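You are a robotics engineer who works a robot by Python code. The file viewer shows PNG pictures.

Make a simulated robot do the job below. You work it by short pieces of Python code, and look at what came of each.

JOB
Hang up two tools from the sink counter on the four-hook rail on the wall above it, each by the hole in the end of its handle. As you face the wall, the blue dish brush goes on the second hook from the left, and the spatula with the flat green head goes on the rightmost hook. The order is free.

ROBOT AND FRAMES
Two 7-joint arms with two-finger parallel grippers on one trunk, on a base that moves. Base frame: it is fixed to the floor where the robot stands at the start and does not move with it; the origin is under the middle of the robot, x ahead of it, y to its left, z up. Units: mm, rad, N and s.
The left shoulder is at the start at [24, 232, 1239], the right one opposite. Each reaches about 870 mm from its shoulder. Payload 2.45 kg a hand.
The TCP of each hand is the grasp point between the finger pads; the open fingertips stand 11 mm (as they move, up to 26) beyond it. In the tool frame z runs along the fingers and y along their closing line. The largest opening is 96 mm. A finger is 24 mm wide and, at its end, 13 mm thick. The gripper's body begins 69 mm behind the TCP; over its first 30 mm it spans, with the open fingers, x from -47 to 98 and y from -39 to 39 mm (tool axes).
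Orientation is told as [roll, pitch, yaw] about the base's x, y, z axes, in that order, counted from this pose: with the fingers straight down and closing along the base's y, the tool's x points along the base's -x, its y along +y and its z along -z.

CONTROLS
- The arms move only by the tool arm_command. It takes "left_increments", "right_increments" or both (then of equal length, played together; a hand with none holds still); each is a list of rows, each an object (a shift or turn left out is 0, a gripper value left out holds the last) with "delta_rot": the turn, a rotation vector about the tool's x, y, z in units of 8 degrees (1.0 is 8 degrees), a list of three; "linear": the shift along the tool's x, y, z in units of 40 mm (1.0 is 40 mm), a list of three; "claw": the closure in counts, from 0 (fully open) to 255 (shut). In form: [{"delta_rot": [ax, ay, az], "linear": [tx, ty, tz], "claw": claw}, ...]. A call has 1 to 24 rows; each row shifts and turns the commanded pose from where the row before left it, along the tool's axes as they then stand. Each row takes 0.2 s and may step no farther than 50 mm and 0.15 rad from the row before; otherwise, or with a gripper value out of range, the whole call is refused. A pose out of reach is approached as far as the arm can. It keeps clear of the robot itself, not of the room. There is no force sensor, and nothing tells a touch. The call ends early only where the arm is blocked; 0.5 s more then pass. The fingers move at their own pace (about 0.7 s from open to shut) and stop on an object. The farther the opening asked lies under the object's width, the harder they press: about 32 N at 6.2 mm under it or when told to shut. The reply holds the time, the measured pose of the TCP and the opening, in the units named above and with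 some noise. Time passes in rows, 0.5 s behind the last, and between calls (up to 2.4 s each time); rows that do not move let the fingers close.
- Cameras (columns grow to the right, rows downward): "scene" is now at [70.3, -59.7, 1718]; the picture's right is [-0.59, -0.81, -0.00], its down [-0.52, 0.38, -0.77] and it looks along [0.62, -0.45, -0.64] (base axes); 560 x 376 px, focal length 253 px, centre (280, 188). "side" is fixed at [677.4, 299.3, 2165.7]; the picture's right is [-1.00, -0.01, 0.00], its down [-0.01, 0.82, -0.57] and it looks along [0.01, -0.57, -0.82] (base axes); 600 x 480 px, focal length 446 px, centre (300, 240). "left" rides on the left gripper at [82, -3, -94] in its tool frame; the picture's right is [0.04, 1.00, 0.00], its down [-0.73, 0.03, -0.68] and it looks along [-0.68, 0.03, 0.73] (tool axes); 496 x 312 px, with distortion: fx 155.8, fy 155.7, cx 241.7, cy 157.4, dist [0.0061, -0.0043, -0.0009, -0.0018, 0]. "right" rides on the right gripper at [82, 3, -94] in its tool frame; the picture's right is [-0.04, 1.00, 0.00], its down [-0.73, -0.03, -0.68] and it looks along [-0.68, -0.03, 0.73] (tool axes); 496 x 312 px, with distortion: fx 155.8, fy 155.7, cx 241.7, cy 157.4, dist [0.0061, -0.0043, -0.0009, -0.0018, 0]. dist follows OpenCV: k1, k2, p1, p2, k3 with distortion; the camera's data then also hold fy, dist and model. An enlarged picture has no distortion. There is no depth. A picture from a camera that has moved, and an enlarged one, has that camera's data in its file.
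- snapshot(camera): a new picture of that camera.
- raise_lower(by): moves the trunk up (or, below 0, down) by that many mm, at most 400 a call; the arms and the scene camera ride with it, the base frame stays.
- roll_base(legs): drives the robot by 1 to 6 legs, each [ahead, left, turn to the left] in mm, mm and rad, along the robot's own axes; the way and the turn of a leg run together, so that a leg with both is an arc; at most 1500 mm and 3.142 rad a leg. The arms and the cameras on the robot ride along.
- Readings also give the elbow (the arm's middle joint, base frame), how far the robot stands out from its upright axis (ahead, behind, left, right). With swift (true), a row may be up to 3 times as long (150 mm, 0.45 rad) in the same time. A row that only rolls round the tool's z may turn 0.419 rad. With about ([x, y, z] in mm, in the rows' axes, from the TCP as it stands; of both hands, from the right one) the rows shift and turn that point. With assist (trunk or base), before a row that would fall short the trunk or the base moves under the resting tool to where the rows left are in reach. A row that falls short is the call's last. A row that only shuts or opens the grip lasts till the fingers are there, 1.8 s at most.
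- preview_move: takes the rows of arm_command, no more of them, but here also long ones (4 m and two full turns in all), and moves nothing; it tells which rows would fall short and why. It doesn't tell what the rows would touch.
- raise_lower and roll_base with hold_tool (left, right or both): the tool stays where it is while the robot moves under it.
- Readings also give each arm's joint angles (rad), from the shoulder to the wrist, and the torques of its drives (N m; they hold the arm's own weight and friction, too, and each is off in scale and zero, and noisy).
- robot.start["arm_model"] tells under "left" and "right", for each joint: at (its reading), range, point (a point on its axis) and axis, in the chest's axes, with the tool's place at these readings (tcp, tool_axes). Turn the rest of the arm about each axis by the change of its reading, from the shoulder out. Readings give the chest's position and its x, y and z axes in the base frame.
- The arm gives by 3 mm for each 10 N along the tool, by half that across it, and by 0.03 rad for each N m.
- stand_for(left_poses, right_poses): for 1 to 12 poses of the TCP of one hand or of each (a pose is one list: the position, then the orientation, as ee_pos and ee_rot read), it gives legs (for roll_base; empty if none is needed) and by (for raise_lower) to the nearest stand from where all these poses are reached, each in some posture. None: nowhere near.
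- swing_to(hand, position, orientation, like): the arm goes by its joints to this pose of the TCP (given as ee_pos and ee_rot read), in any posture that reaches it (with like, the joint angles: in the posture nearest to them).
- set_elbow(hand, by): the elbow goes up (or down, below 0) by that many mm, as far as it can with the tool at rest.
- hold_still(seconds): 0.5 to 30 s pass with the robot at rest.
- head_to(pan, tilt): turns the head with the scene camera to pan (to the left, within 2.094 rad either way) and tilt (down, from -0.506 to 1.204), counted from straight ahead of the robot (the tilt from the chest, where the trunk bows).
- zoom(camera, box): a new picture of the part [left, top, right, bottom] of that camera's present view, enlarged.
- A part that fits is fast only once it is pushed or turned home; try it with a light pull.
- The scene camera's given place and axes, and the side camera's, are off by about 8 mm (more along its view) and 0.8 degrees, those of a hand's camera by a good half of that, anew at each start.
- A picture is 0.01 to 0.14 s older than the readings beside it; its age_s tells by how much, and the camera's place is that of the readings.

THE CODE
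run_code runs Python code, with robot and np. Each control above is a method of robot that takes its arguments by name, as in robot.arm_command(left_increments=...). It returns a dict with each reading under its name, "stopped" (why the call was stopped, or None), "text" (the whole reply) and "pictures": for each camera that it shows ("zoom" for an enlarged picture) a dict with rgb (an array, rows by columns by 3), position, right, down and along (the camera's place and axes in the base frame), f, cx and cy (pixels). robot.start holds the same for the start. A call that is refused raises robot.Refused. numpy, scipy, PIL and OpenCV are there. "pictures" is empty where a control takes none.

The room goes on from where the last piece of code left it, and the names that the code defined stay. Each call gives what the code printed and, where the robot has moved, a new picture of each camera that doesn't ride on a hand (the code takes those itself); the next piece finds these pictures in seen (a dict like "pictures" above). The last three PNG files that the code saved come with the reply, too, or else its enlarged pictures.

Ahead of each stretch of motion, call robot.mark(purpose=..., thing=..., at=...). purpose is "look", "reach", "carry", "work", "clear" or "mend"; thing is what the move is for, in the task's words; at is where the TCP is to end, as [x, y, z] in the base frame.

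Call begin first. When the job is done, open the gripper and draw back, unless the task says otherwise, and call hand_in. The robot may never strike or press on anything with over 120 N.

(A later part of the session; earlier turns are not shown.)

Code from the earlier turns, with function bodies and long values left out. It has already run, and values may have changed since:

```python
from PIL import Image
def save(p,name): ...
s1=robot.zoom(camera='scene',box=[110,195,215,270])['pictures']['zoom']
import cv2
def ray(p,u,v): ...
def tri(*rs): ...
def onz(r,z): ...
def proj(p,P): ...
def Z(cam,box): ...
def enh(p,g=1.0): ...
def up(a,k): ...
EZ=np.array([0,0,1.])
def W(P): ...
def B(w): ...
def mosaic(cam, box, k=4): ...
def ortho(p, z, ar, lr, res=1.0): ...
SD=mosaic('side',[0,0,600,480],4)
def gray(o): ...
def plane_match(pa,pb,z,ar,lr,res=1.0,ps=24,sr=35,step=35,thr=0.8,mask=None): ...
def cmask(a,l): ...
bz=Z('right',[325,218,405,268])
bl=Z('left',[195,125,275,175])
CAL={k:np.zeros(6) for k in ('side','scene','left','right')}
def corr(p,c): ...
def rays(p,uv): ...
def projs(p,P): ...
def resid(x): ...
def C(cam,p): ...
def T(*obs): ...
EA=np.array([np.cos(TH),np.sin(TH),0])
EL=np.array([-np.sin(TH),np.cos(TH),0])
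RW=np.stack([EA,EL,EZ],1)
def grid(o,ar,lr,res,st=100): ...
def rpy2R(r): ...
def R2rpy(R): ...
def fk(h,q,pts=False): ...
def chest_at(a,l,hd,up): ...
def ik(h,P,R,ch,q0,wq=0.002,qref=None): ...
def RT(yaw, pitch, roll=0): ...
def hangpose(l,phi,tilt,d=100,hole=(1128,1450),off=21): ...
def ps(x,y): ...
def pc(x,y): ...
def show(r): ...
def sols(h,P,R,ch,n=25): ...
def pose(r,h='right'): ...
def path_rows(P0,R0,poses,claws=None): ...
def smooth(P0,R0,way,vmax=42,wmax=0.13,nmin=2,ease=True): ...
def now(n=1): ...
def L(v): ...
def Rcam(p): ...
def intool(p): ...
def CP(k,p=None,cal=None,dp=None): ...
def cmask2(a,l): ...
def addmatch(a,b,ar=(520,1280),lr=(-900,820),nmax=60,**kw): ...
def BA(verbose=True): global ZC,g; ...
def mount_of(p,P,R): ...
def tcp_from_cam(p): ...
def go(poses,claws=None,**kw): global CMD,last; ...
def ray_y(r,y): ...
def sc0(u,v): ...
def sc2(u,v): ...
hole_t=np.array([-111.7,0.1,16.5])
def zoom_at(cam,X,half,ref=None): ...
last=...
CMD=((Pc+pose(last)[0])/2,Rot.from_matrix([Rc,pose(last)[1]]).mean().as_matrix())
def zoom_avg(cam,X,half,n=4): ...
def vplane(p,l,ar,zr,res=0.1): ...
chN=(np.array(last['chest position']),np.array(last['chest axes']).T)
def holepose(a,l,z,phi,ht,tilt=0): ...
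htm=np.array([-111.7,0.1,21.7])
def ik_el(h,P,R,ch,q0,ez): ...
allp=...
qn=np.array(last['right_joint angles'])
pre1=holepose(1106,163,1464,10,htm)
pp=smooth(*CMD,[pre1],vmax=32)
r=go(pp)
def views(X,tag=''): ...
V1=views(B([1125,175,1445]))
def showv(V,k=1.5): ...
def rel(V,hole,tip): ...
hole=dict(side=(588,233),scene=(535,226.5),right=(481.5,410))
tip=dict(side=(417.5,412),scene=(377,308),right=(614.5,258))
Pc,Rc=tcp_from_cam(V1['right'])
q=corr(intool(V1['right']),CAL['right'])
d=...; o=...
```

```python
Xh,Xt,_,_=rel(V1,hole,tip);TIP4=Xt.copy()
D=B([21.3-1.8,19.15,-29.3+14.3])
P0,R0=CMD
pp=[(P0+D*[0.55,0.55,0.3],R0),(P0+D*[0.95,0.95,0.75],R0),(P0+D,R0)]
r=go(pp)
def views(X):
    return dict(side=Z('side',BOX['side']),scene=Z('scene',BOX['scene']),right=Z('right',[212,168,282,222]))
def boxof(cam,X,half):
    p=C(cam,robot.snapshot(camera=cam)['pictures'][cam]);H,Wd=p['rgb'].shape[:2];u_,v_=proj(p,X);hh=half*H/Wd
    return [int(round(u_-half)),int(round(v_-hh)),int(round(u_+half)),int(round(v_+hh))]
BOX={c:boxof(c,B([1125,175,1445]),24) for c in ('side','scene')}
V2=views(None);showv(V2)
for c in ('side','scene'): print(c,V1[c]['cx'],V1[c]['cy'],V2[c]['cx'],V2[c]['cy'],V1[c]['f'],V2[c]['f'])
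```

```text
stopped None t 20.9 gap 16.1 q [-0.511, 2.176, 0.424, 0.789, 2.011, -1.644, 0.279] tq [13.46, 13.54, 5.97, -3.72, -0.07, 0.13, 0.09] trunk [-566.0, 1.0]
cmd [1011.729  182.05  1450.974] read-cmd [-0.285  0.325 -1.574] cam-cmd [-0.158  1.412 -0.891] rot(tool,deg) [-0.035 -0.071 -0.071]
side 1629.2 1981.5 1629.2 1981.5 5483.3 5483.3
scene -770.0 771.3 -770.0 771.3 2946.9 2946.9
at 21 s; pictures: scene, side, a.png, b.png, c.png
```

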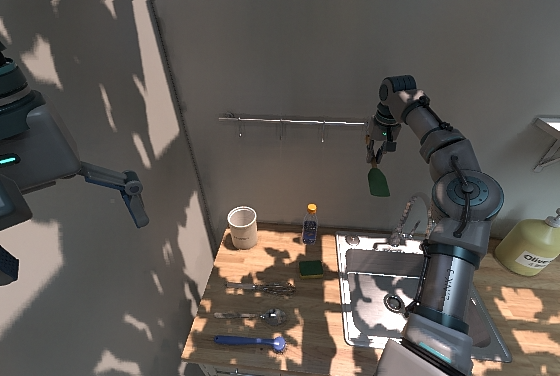

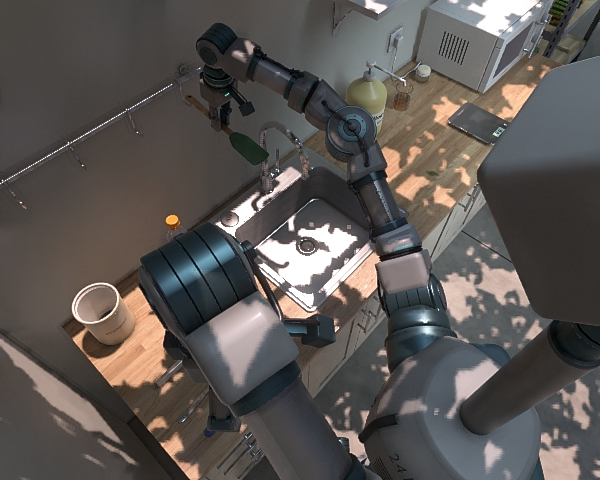

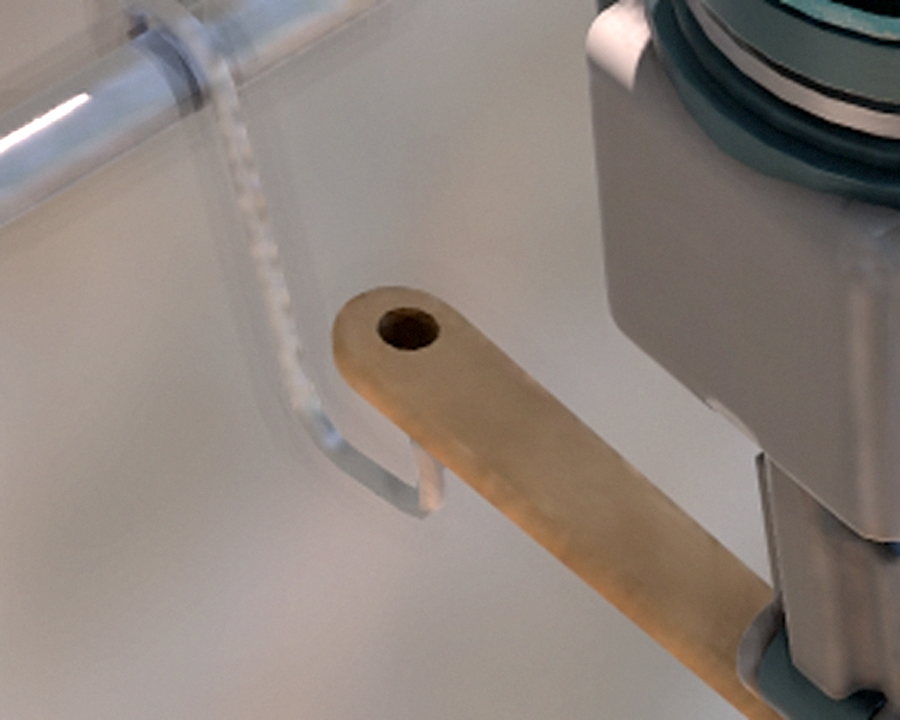

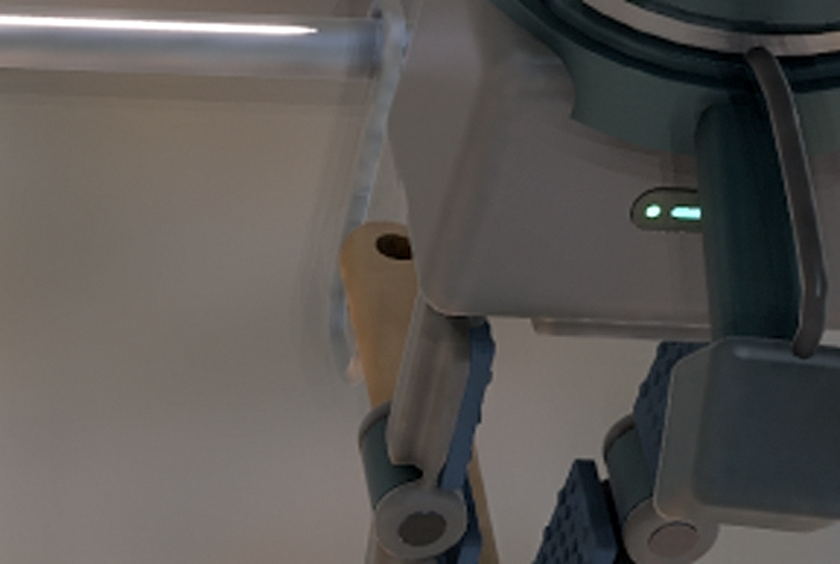

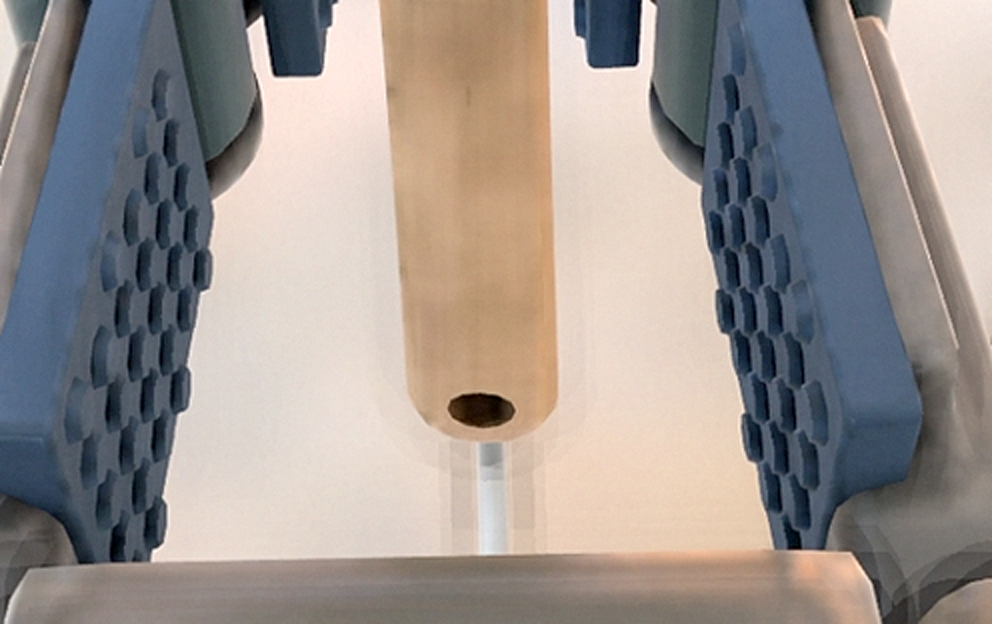

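```python
def ray_a(r,a):
    o,d=W(r[0]),W(r[1]);return o+d*(a-o[0])/d[0]
def ray_l(r,l):
    o,d=W(r[0]),W(r[1]);return o+d*(l-o[1])/d[1]
Xt=tri(ray(C('side',V1['side']),417.5/1.5,412/1.5),ray(C('scene',V1['scene']),377/1.5,308/1.5))[0]
Xh,e=tri(ray(C('side',V1['side']),408.5/1.5,328.5/1.5),ray(C('scene',V1['scene']),397/1.5,246.5/1.5));print('side+scene hole-tip',W(Xh-Xt),e)
for V,sh in ((V1,((610,400),(618,545))),(V2,((491,470),(493,545)))):
    q=C('right',V['right']);print('shank',[ray_a(ray(q,u_/2,v_/2),1156) for u_,v_ in sh],'hole',ray_a(ray(q,481.5/2,410/2),1106 if V is V1 else 1125.5))
print('tip V1',ray_a(ray(C('right',V1['right']),614.5/2,258/2),1127))
for dl in (-1,-.5,0,.5,1):
    t=ray_l(ray(C('side',V1['side']),417.5/1.5,412/1.5),182);h=ray_l(ray(C('side',V1['side']),408.5/1.5,328.5/1.5),182+dl);print(dl,h-t)
```

```text
side+scene hole-tip [-2.044 -0.461 14.442] [0.5374920630120908, 0.5374920630124415]
shank [array([1156.   ,  181.941, 1447.752]), array([1156.   ,  181.598, 1469.136])] hole [1106.     163.225 1467.375]
shank [array([1156.   ,  183.839, 1449.502]), array([1156.   ,  183.826, 1459.485])] hole [1125.5    183.186 1452.541]
tip V1 [1127.     182.287 1438.134]
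-1 [-1.194 -1.    13.705]
-0.5 [-2.02 -0.5  14.42]
0 [-2.847 -0.    15.135]
0.5 [-3.673  0.5   15.85 ]
1 [-4.499  1.    16.565]
at 21 s; pictures: none, as the robot has not moved
```

```python
P0,R0=CMD
off_now=np.array([-2.0,-0.7,14.4])
pp=[(P0+B(np.array(o)-off_now),R0) for o in ([-1.8,0,12],[-1.5,0,7.5],[-1.0,0,3],[-0.6,0,-1.5])]
r=go(pp)
V3=views(None);showv(V3)
```

```text
stopped None t 21.9 gap 16.1 q [-0.499, 2.149, 0.415, 0.845, 1.995, -1.613, 0.305] tq [13.56, 13.88, 6.11, -3.3, -0.12, 0.1, 0.08] trunk [-566.0, 1.0]
cmd [1013.129  182.75  1435.074] read-cmd [-2.295  0.152 -0.174] cam-cmd [-1.458  0.475 -0.521] rot(tool,deg) [-0.116 -0.055 -0.114]
at 22 s; pictures: scene, side, a.png, b.png, c.png
```

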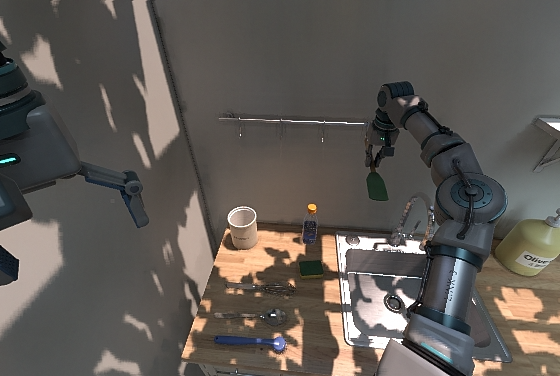

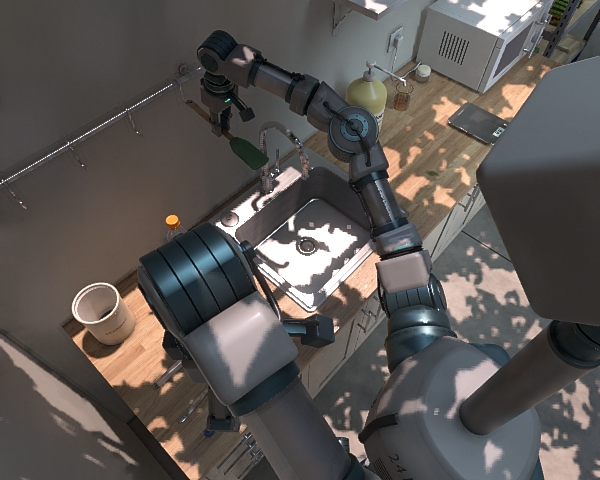

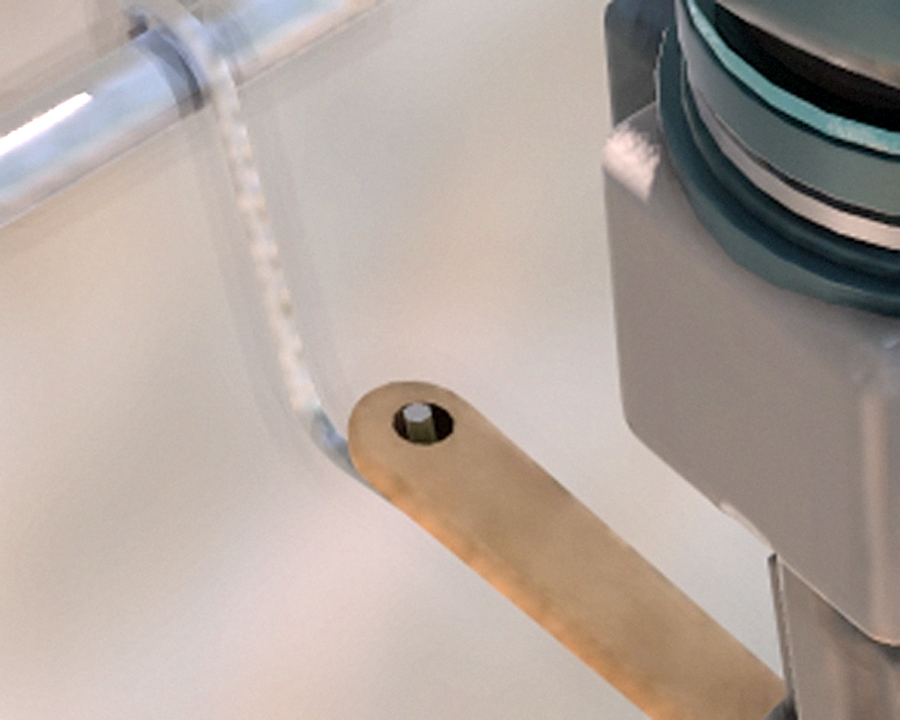

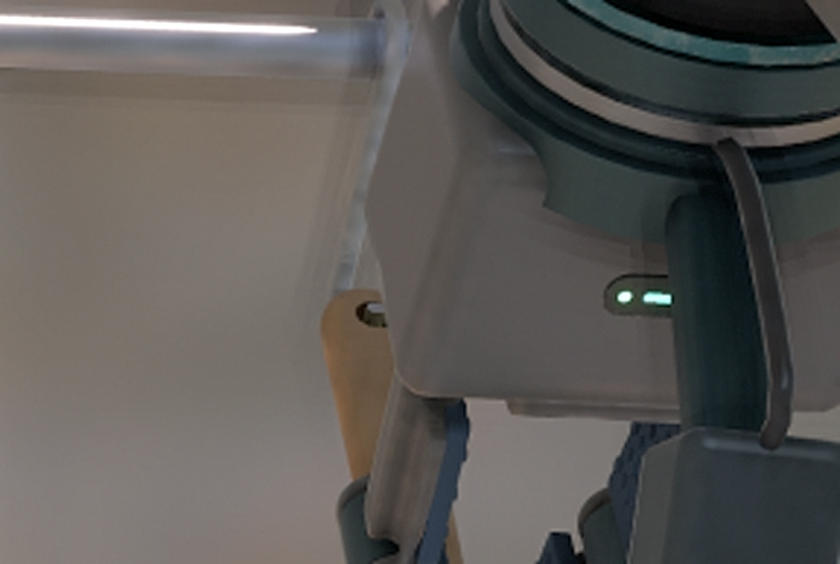

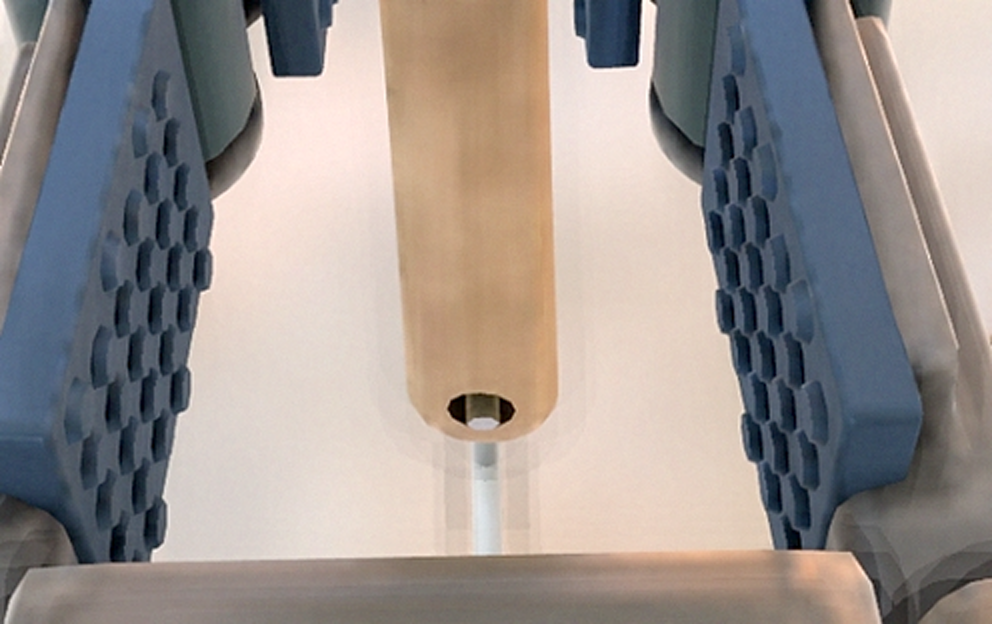

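```python
Xh,Xt,eh,et=rel(V3,dict(side=(423.5,423),right=(481.5,410)),dict(side=(417.5,412),right=(483,423.5)));print(W(Xh-Xt),W(Xt),eh,et);off3=W(Xh-Xt)
# hook centre line relative to the tip (a,z)
cl=[(0.5*s,-11.8*s) for s in np.linspace(0,1,30)]+[(7.3-6.8*np.cos(t),-12-6.8*np.sin(t)) for t in np.linspace(0,np.pi/2,30)]+[(a,-18.8) for a in np.linspace(7.3,23,30)]
cl=np.array(cl)
def clearance(m,phi,D,t,r=2.0):
    ph=np.radians(phi);e=np.array([np.cos(ph),np.sin(ph)]);n=np.array([np.sin(ph),-np.cos(ph)])
    x=(cl-m)@e;y=(cl-m)@n
    if not ((abs(y)<1)&(abs(x)<D/2)).any(): return -9
    dx=D/2-abs(x);dy=np.maximum(abs(y)-t/2,0)
    dist=np.where(dx>0,np.hypot(dx,dy),np.where(dy>0,dy,dx))
    near=abs(x)<12
    return dist[near].min()-r
def bestpath(D,t,phis):
    out=[]
    for phi in phis:
        ph=np.radians(phi);e=np.array([np.cos(ph),np.sin(ph)])
        row=[]
        for s in range(12,85,1):
            c=max((clearance(cl[s]+e*o,phi,D,t),o) for o in np.arange(-2,2.01,0.1));row.append((c[0],s,cl[s]+e*c[1]))
        ok=[x for x in row if x[0]>0];b=max(row,key=lambda x:x[0])
        out.append((phi,b[0],b[2],ok[0][2] if ok else None,ok[-1][2] if ok else None))
    return out
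for o in bestpath(8.1,10.5,[10,15,20,25,30,37,45,52,60,68,75,82,88]): print(o[0],round(o[1],2),o[2],o[3],o[4])
```

```text
[-0.723 -0.097 -1.44 ] [1126.48   182.527 1439.193] [1. 1.] [1.05 1.05]
10 1.5 [  0.628 -10.138] [ 0.207 -4.883] [  2.184 -12.073]
15 1.2 [  0.869 -11.29 ] [ 0.11  -4.909] [  2.328 -12.634]
20 0.96 [  1.262 -12.095] [ 0.113 -4.917] [  2.533 -13.169]
25 0.77 [  1.656 -12.997] [ 0.668 -9.232] [  2.705 -13.714]
30 0.57 [  1.982 -13.521] [  1.366 -11.3  ] [  2.938 -14.235]
37 0.41 [  2.751 -14.543] [  2.214 -13.148] [  3.404 -14.972]
45 0.34 [  3.565 -15.474] [  3.23  -14.772] [  4.241 -15.839]
52 0.39 [  4.469 -16.367] [  4.129 -15.607] [  5.553 -16.753]
60 0.5 [  5.483 -17.105] [  5.065 -16.362] [  7.582 -17.664]
68 0.76 [  6.612 -17.691] [  5.878 -16.59 ] [ 20.068 -19.356]
75 1.08 [  7.997 -18.22 ] [  6.666 -16.972] [ 20.19  -19.186]
82 1.48 [  9.493 -18.602] [  7.196 -16.909] [ 20.265 -18.998]
88 1.86 [ 11.09 -18.8 ] [  7.904 -17.001] [ 20.293 -18.8  ]
at 22 s; pictures: none, as the robot has not moved
```

```python
htm=np.array([-111.7,-0.3,16.8+5.25])
mid_now=off3+5.25*np.array([np.sin(np.radians(10)),0,-np.cos(np.radians(10))]);print(mid_now)
TIPC=W(CMD[0]+CMD[1]@htm)-mid_now   # the tip, in commanded coordinates
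print(TIPC)
tab=np.array([[10,0.2,-6.6],[15,0.6,-9.5],[22,1.25,-12.0],[30,2.0,-13.5],[37,2.7,-14.5],[45,3.6,-15.5],[52,4.5,-16.35],[60,5.6,-17.1],[68,7.2,-17.8],[75,9,-18.3],[82,11.5,-18.9],[88,14,-19.6]])
def onhook(phi,tipc,ht,tilt=0,d=(0,0,0)):
    a=np.interp(phi,tab[:,0],tab[:,1]);z=np.interp(phi,tab[:,0],tab[:,2])
    return holepose(tipc[0]+a+d[0],tipc[1]+d[1],tipc[2]+z+d[2],phi,ht,tilt)
pp=[onhook(phi,TIPC,htm) for phi in (14,19,25,31,37,42,45)]
print(robot.preview_move(right_increments=path_rows(*CMD,pp+[onhook(phi,TIPC,htm) for phi in (52,60,68,75,82,88)]))['text'])
r=go(pp);print(r['right_elbow'])
V4=views(None);showv(V4)
```

```text
[ 0.188 -0.097 -6.611]
[1126.773  182.547 1439.366]
every row is in reach
stopped None t 24.5 gap 16.1 q [0.326, 1.721, -0.155, 1.59, 1.173, -1.152, 0.792] tq [9.16, 14.88, 9.42, -1.27, -0.62, 0.51, 0.01] trunk [-566.0, 1.0]
cmd [1035.797  182.847 1360.474] read-cmd [-0.313 -1.117  2.426] cam-cmd [-0.759  0.995  1.133] rot(tool,deg) [ 0.037 -0.205 -0.138]
[466.8, -417.9, 1455.3]
at 24 s; pictures: scene, side, a.png, b.png, c.png
```

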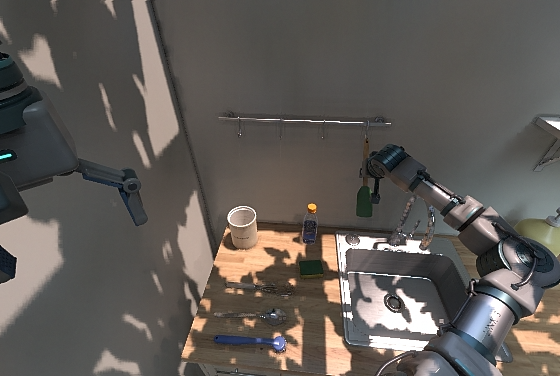

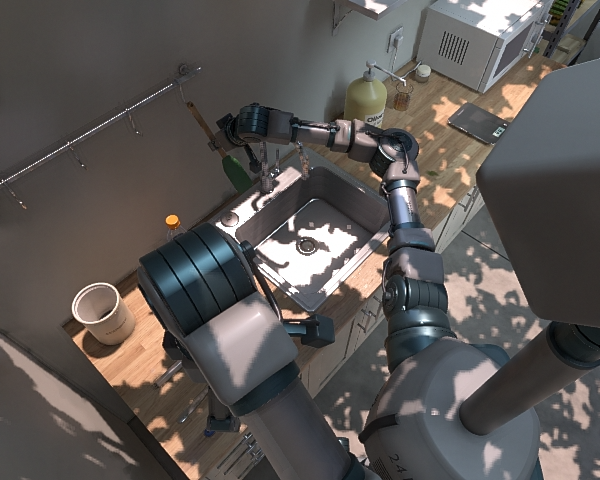

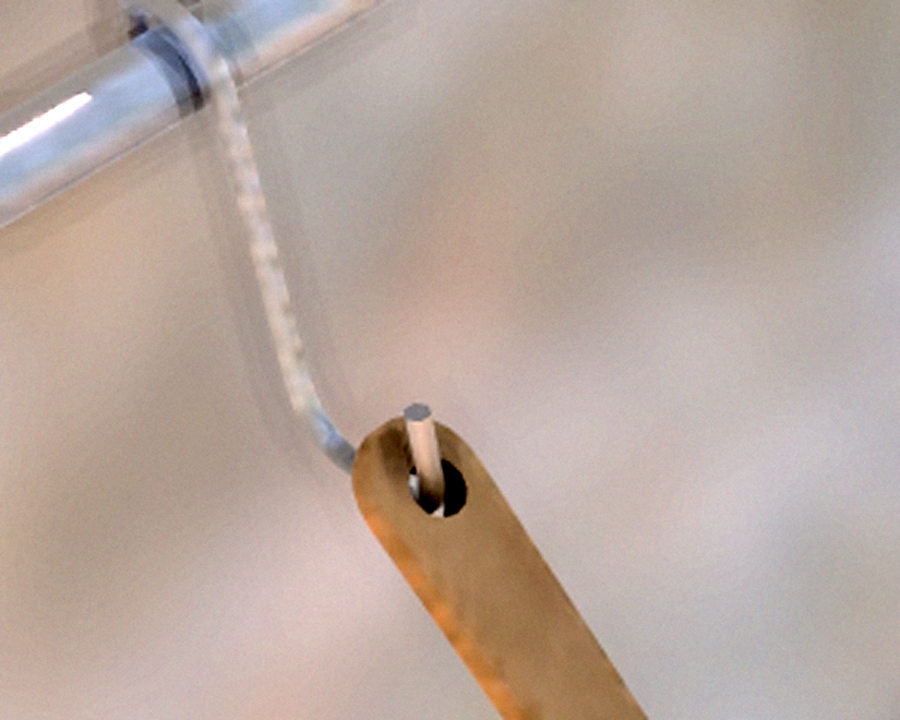

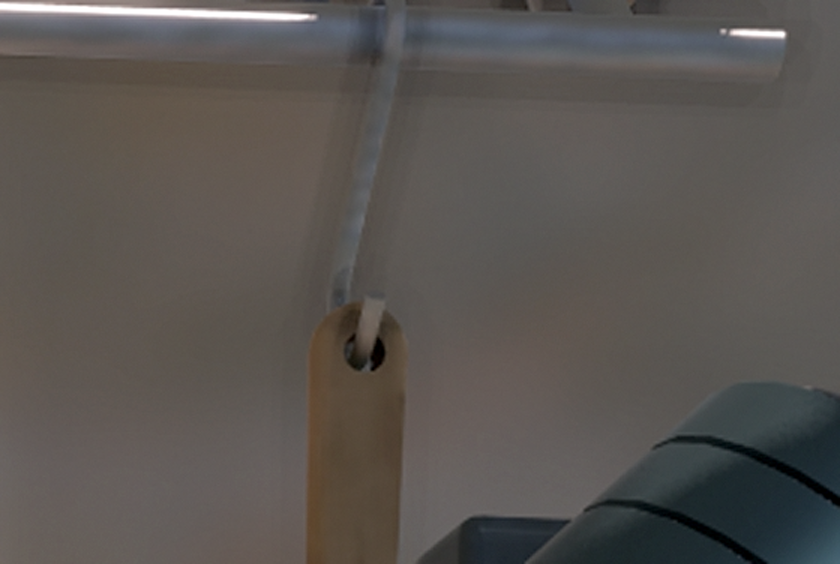

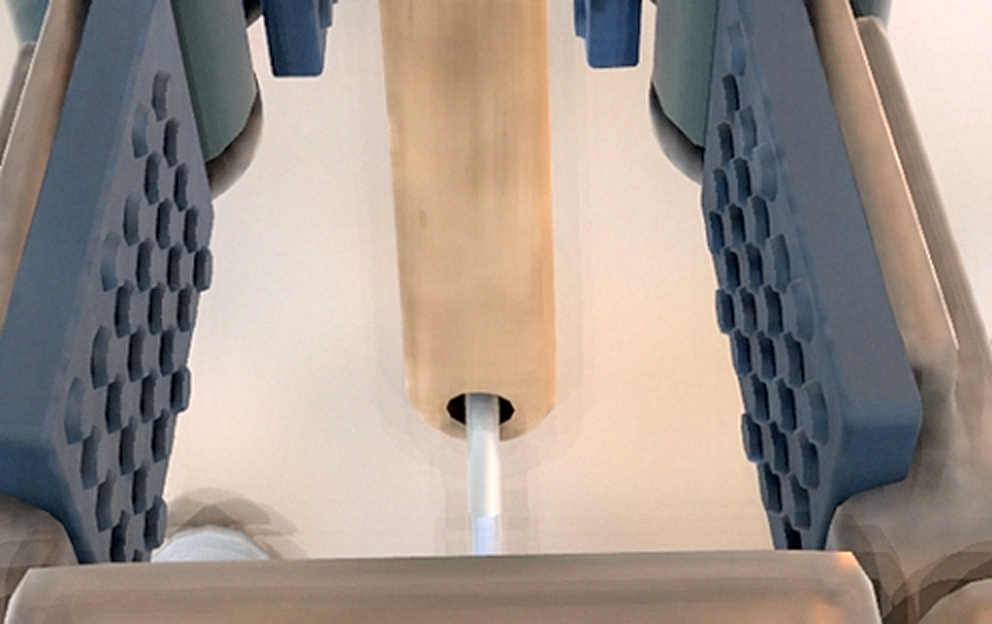

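```python
Xh,Xt,eh,et=rel(V4,dict(side=(438,487),scene=(364.5,352),right=(480.5,409)),dict(side=(417.5,412),scene=(375,297),right=(485,513)));print(W(Xh-Xt),eh,et)
m=W(Xh-Xt)+5.25*np.array([.707,0,-.707]);print('middle',m)
err=m-np.array([3.6,0,-15.5]);print(err)
dcor=-np.clip(err,-1,1)*0.7
pp=[onhook(phi,TIPC,htm,d=dcor) for phi in (49,55,62,69,76,83,88)]
r=go(pp);print(r['right_elbow'])
V5=views(None);showv(V5)
```

```text
[ -0.104  -0.275 -12.29 ] [0.84 0.8  0.51] [1.07 1.07 0.39]
middle [  3.608  -0.275 -16.002]
[ 0.008 -0.275 -0.502]
stopped None t 26.3 gap 16.1 q [0.508, 1.562, -0.73, 1.529, -0.222, -0.712, 1.883] tq [8.61, 12.95, 7.75, -0.52, -0.28, -0.16, 0.0] trunk [-566.0, 1.0]
cmd [1114.832  183.04  1309.255] read-cmd [-1.473 -1.412  1.345] cam-cmd [0.031 0.799 0.136] rot(tool,deg) [ 0.044 -0.31   0.158]
[487.2, -424.5, 1390.2]
at 26 s; pictures: scene, side, a.png, b.png, c.png
```

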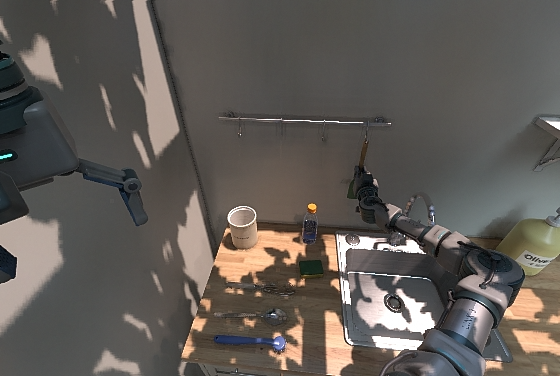

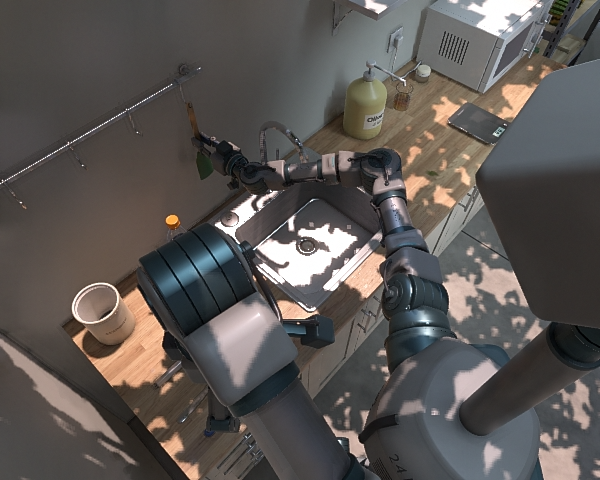

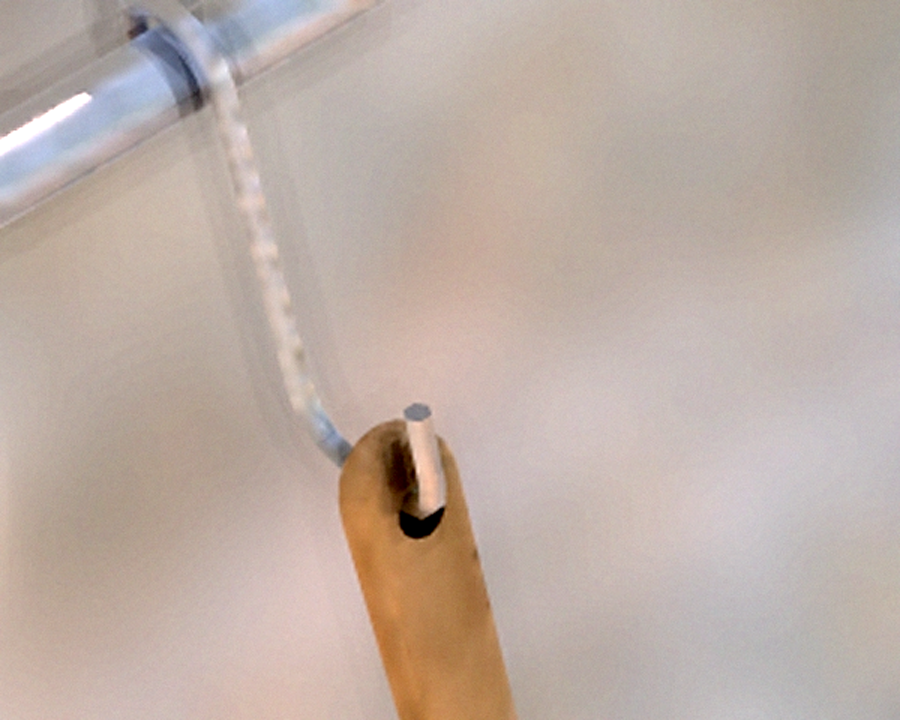

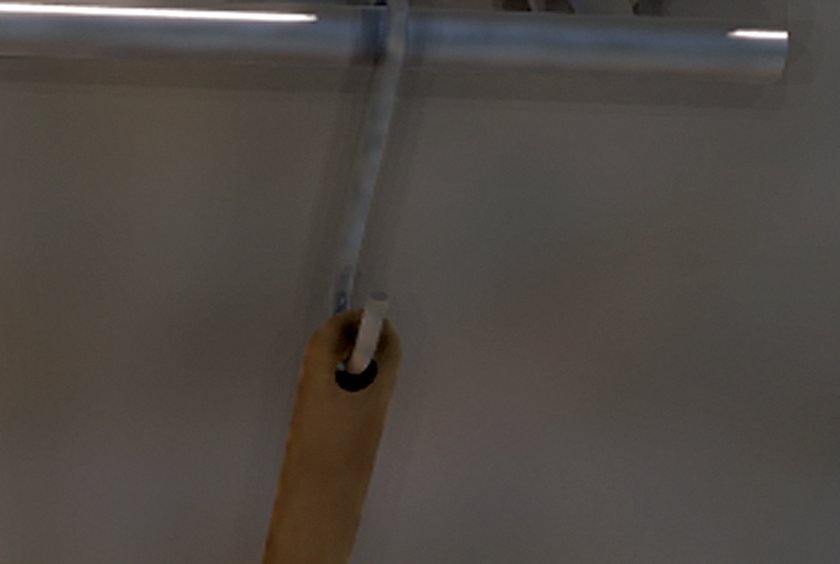

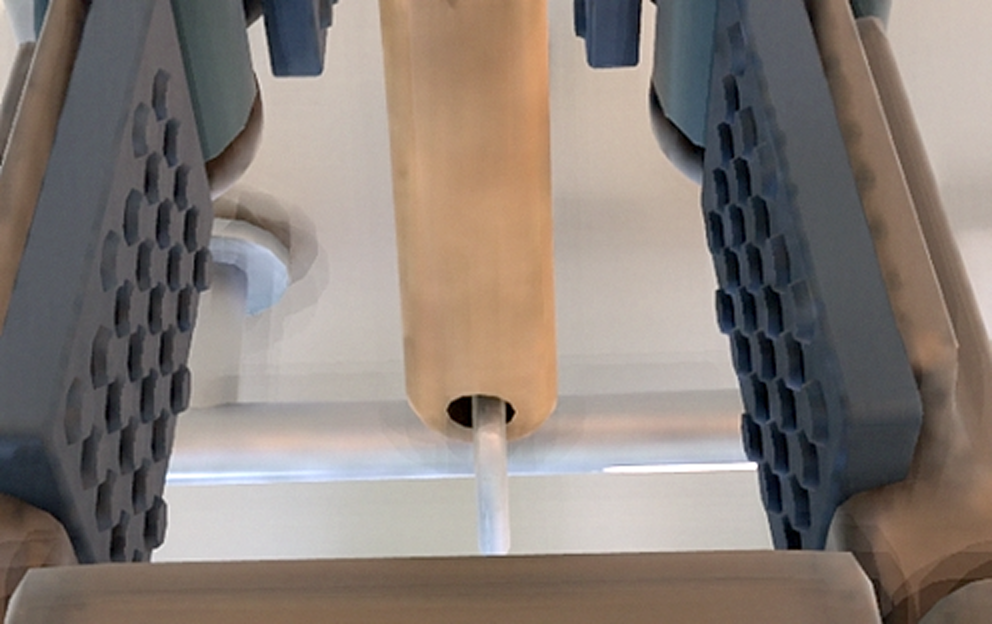

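```python
bc=Z('scene',[205,315,297,376]);bl2=Z('left',[168,28,250,92])
Image.fromarray(up(enh(bc,.8),2)).save('a.png');Image.fromarray(up(enh(bl2,.8),2)).save('b.png')
Image.fromarray(up(enh({'rgb':SD['rgb'][1400:1780,780:1130]},.8),3)).save('c.png')
```

```text
at 26 s; pictures: a.png, b.png, c.png
```

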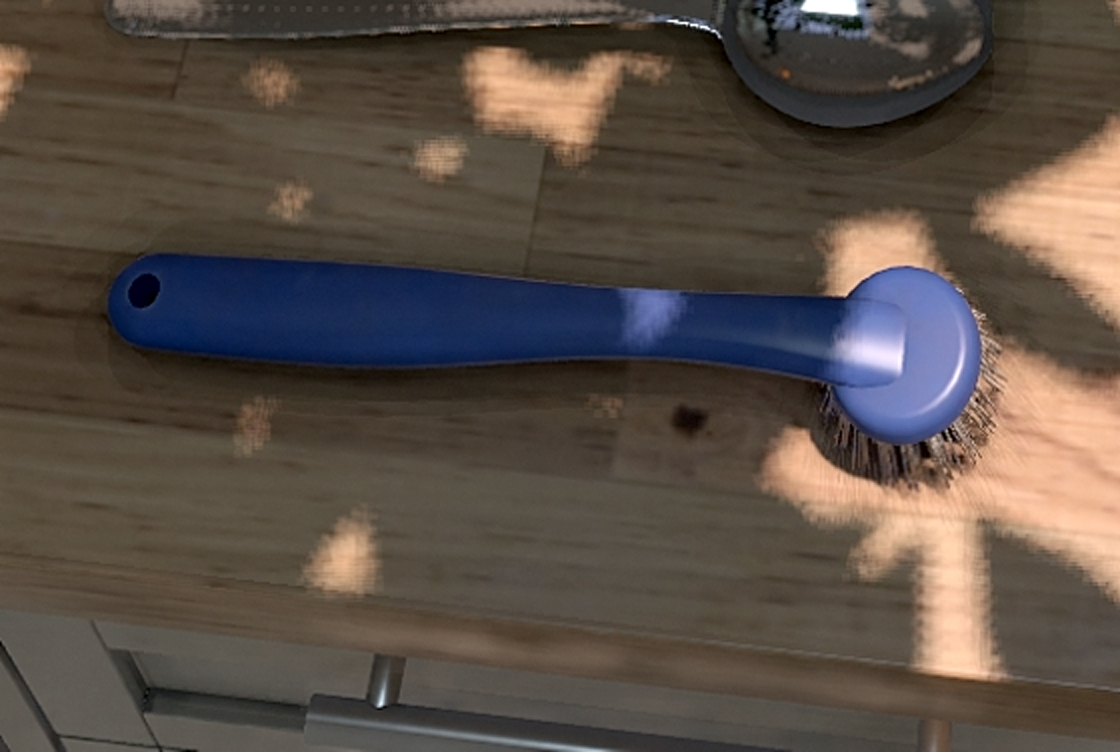

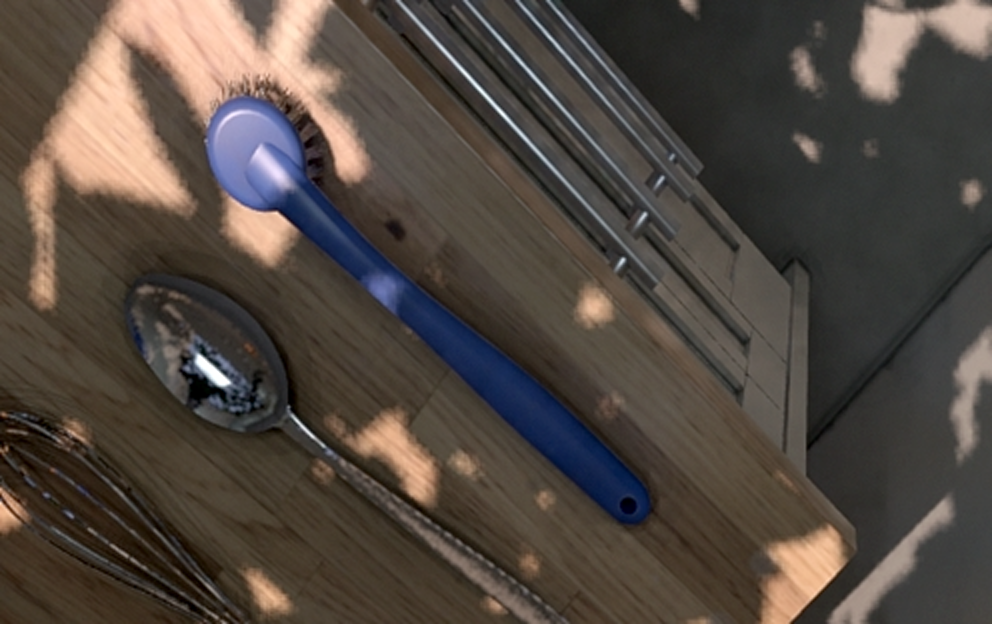

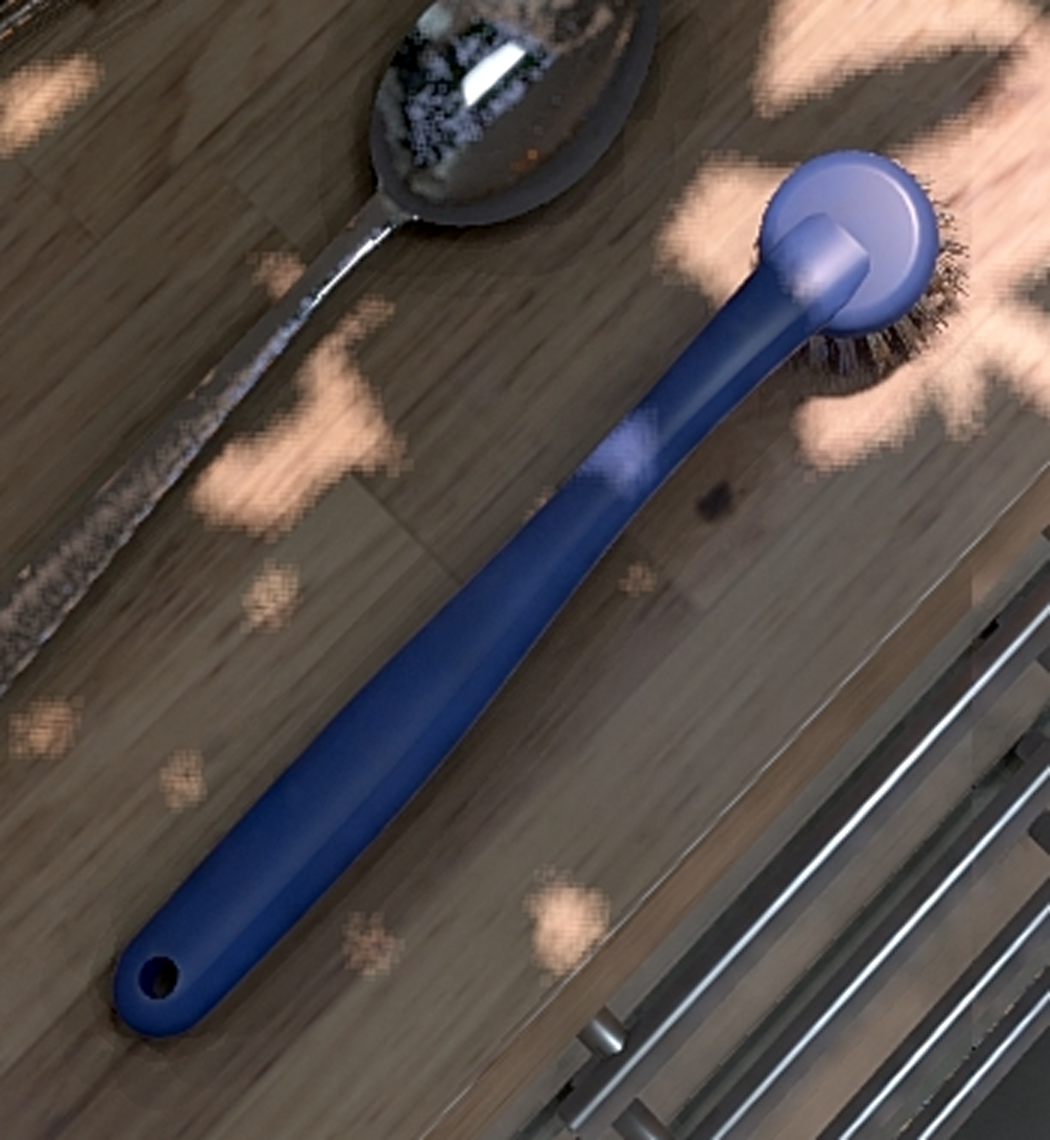

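```python
P,e=tri(ray(CP('SD'),780+159.5/3,1400+977/3),ray(C('scene',bc),143/2,291/2),ray(C('left',bl2),628/2,505/2),ray(CP('SC',s1),95,262));print('hole',W(P),e);BH=P
P,e=tri(ray(CP('SD'),780+848/3,1400+232/3),ray(C('scene',bc),903/2,345/2),ray(C('left',bl2),272/2,146/2));print('neck end',W(P),e)
def bluem(p):
    a=p['rgb'].astype(np.float32);return ((a[...,2]-np.maximum(a[...,0],a[...,1]))/(a.sum(2)+30)>0.035).astype(np.uint8)
VW=[CP('SD'),CP('SC',s1),CP('SC1'),CP('LC',bl),CP('LC1'),CP('RC',bz),C('scene',bc),C('left',bl2)]
A_,L_,Z_=np.meshgrid(np.arange(610,690,1.),np.arange(400,690,1.),np.arange(905,970,1.),indexing='ij')
PP=(A_.reshape(-1,1)*EA+L_.reshape(-1,1)*EL+Z_.reshape(-1,1)*EZ)
cnt=np.zeros(len(PP),int)
for p in VW:
    m=cv2.morphologyEx(bluem(p),cv2.MORPH_CLOSE,np.ones((9,9),np.uint8));m=cv2.dilate(m,np.ones((2,2),np.uint8))
    uv=projs(p,PP).astype(int);ok=(uv[:,0]>=0)&(uv[:,0]<m.shape[1])&(uv[:,1]>=0)&(uv[:,1]<m.shape[0])
    v=np.ones(len(PP),int);v[ok]=m[uv[ok,1],uv[ok,0]];cnt+=v
vol=(cnt==len(VW)).reshape(A_.shape)
for l in range(665,430,-12):
    sl=vol[:,l-400,:]
    if sl.any():
        aa,zz=np.nonzero(sl);print(l,'a',aa.min()+610,aa.max()+610,round(aa.mean()+610,1),'z',zz.min()+905,zz.max()+905,round(zz.mean()+905,1))
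Image.fromarray(np.vstack([up((vol.any(0).T[::-1,::-1]*255).astype(np.uint8),4),up((vol.any(2)[::-1,::-1]*255).astype(np.uint8),4)])).save('a.png')
```

```text
hole [645.022 655.069 922.776] [0.9918498219499835, 0.7951942361158572, 0.7391100589289459, 0.39204634540180194]
neck end [639.847 443.939 946.589] [4.621265752330629, 2.813069236912292, 7.412406830132685]
665 a 641 654 647.0 z 905 918 911.0
653 a 636 660 647.8 z 905 922 913.1
641 a 633 661 646.9 z 905 925 914.5
629 a 631 661 645.9 z 905 927 915.7
617 a 630 662 645.4 z 905 930 917.0
605 a 629 661 644.6 z 905 933 919.0
593 a 629 660 643.9 z 905 935 921.0
581 a 629 659 643.3 z 906 938 923.6
569 a 630 659 643.2 z 910 940 926.6
557 a 631 662 644.3 z 905 942 928.2
545 a 632 663 646.7 z 905 942 927.3
533 a 634 662 648.3 z 905 942 927.3
521 a 634 662 648.8 z 907 944 929.1
509 a 634 662 649.1 z 910 946 930.5
497 a 634 660 648.1 z 914 948 932.8
485 a 633 661 647.3 z 917 951 934.7
473 a 632 660 646.2 z 919 953 936.6
461 a 630 658 643.6 z 922 956 938.4
449 a 625 663 642.3 z 926 959 940.3
437 a 620 659 638.3 z 930 962 944.1
at 26 s; pictures: a.png
```

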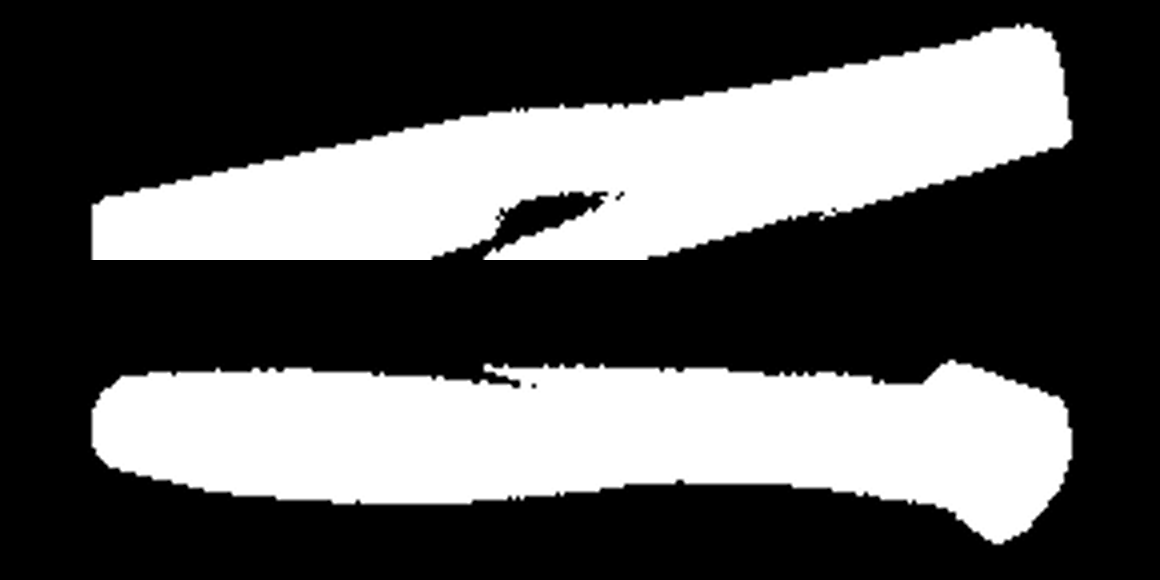

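```python
P0,R0=CMD
back=P0-R0[:,2]*65
robot.mark(purpose='clear',thing='spatula with the flat green head',at=L(back))
pp=[(P0,R0),(P0-R0[:,2]*20,R0),(P0-R0[:,2]*45,R0),(back,R0)]
r=go(pp,[115]*4)
za=Z('side',[160,70,260,200]);zb=Z('scene',[310,110,430,215]);zc=robot.snapshot(camera='right')['pictures']['right']
Image.fromarray(up(enh(za,.8),1.5)).save('a.png');Image.fromarray(up(enh(zb,.8),1.5)).save('b.png');Image.fromarray(up(zc['rgb'],2)).save('c.png')
```

```text
stopped None t 28.6 gap 52.0 q [0.449, 1.773, -0.848, 1.817, -0.237, -0.894, 2.098] tq [8.79, 13.47, 9.28, -1.45, -0.85, -0.84, 0.01] trunk [-566.0, 1.0]
cmd [1049.872  183.04  1311.523] read-cmd [-1.789 -1.378  0.577] cam-cmd [-0.72  -0.872 -0.516] rot(tool,deg) [-0.061 -0.201  0.154]
at 29 s; pictures: scene, side, a.png, b.png, c.png
```

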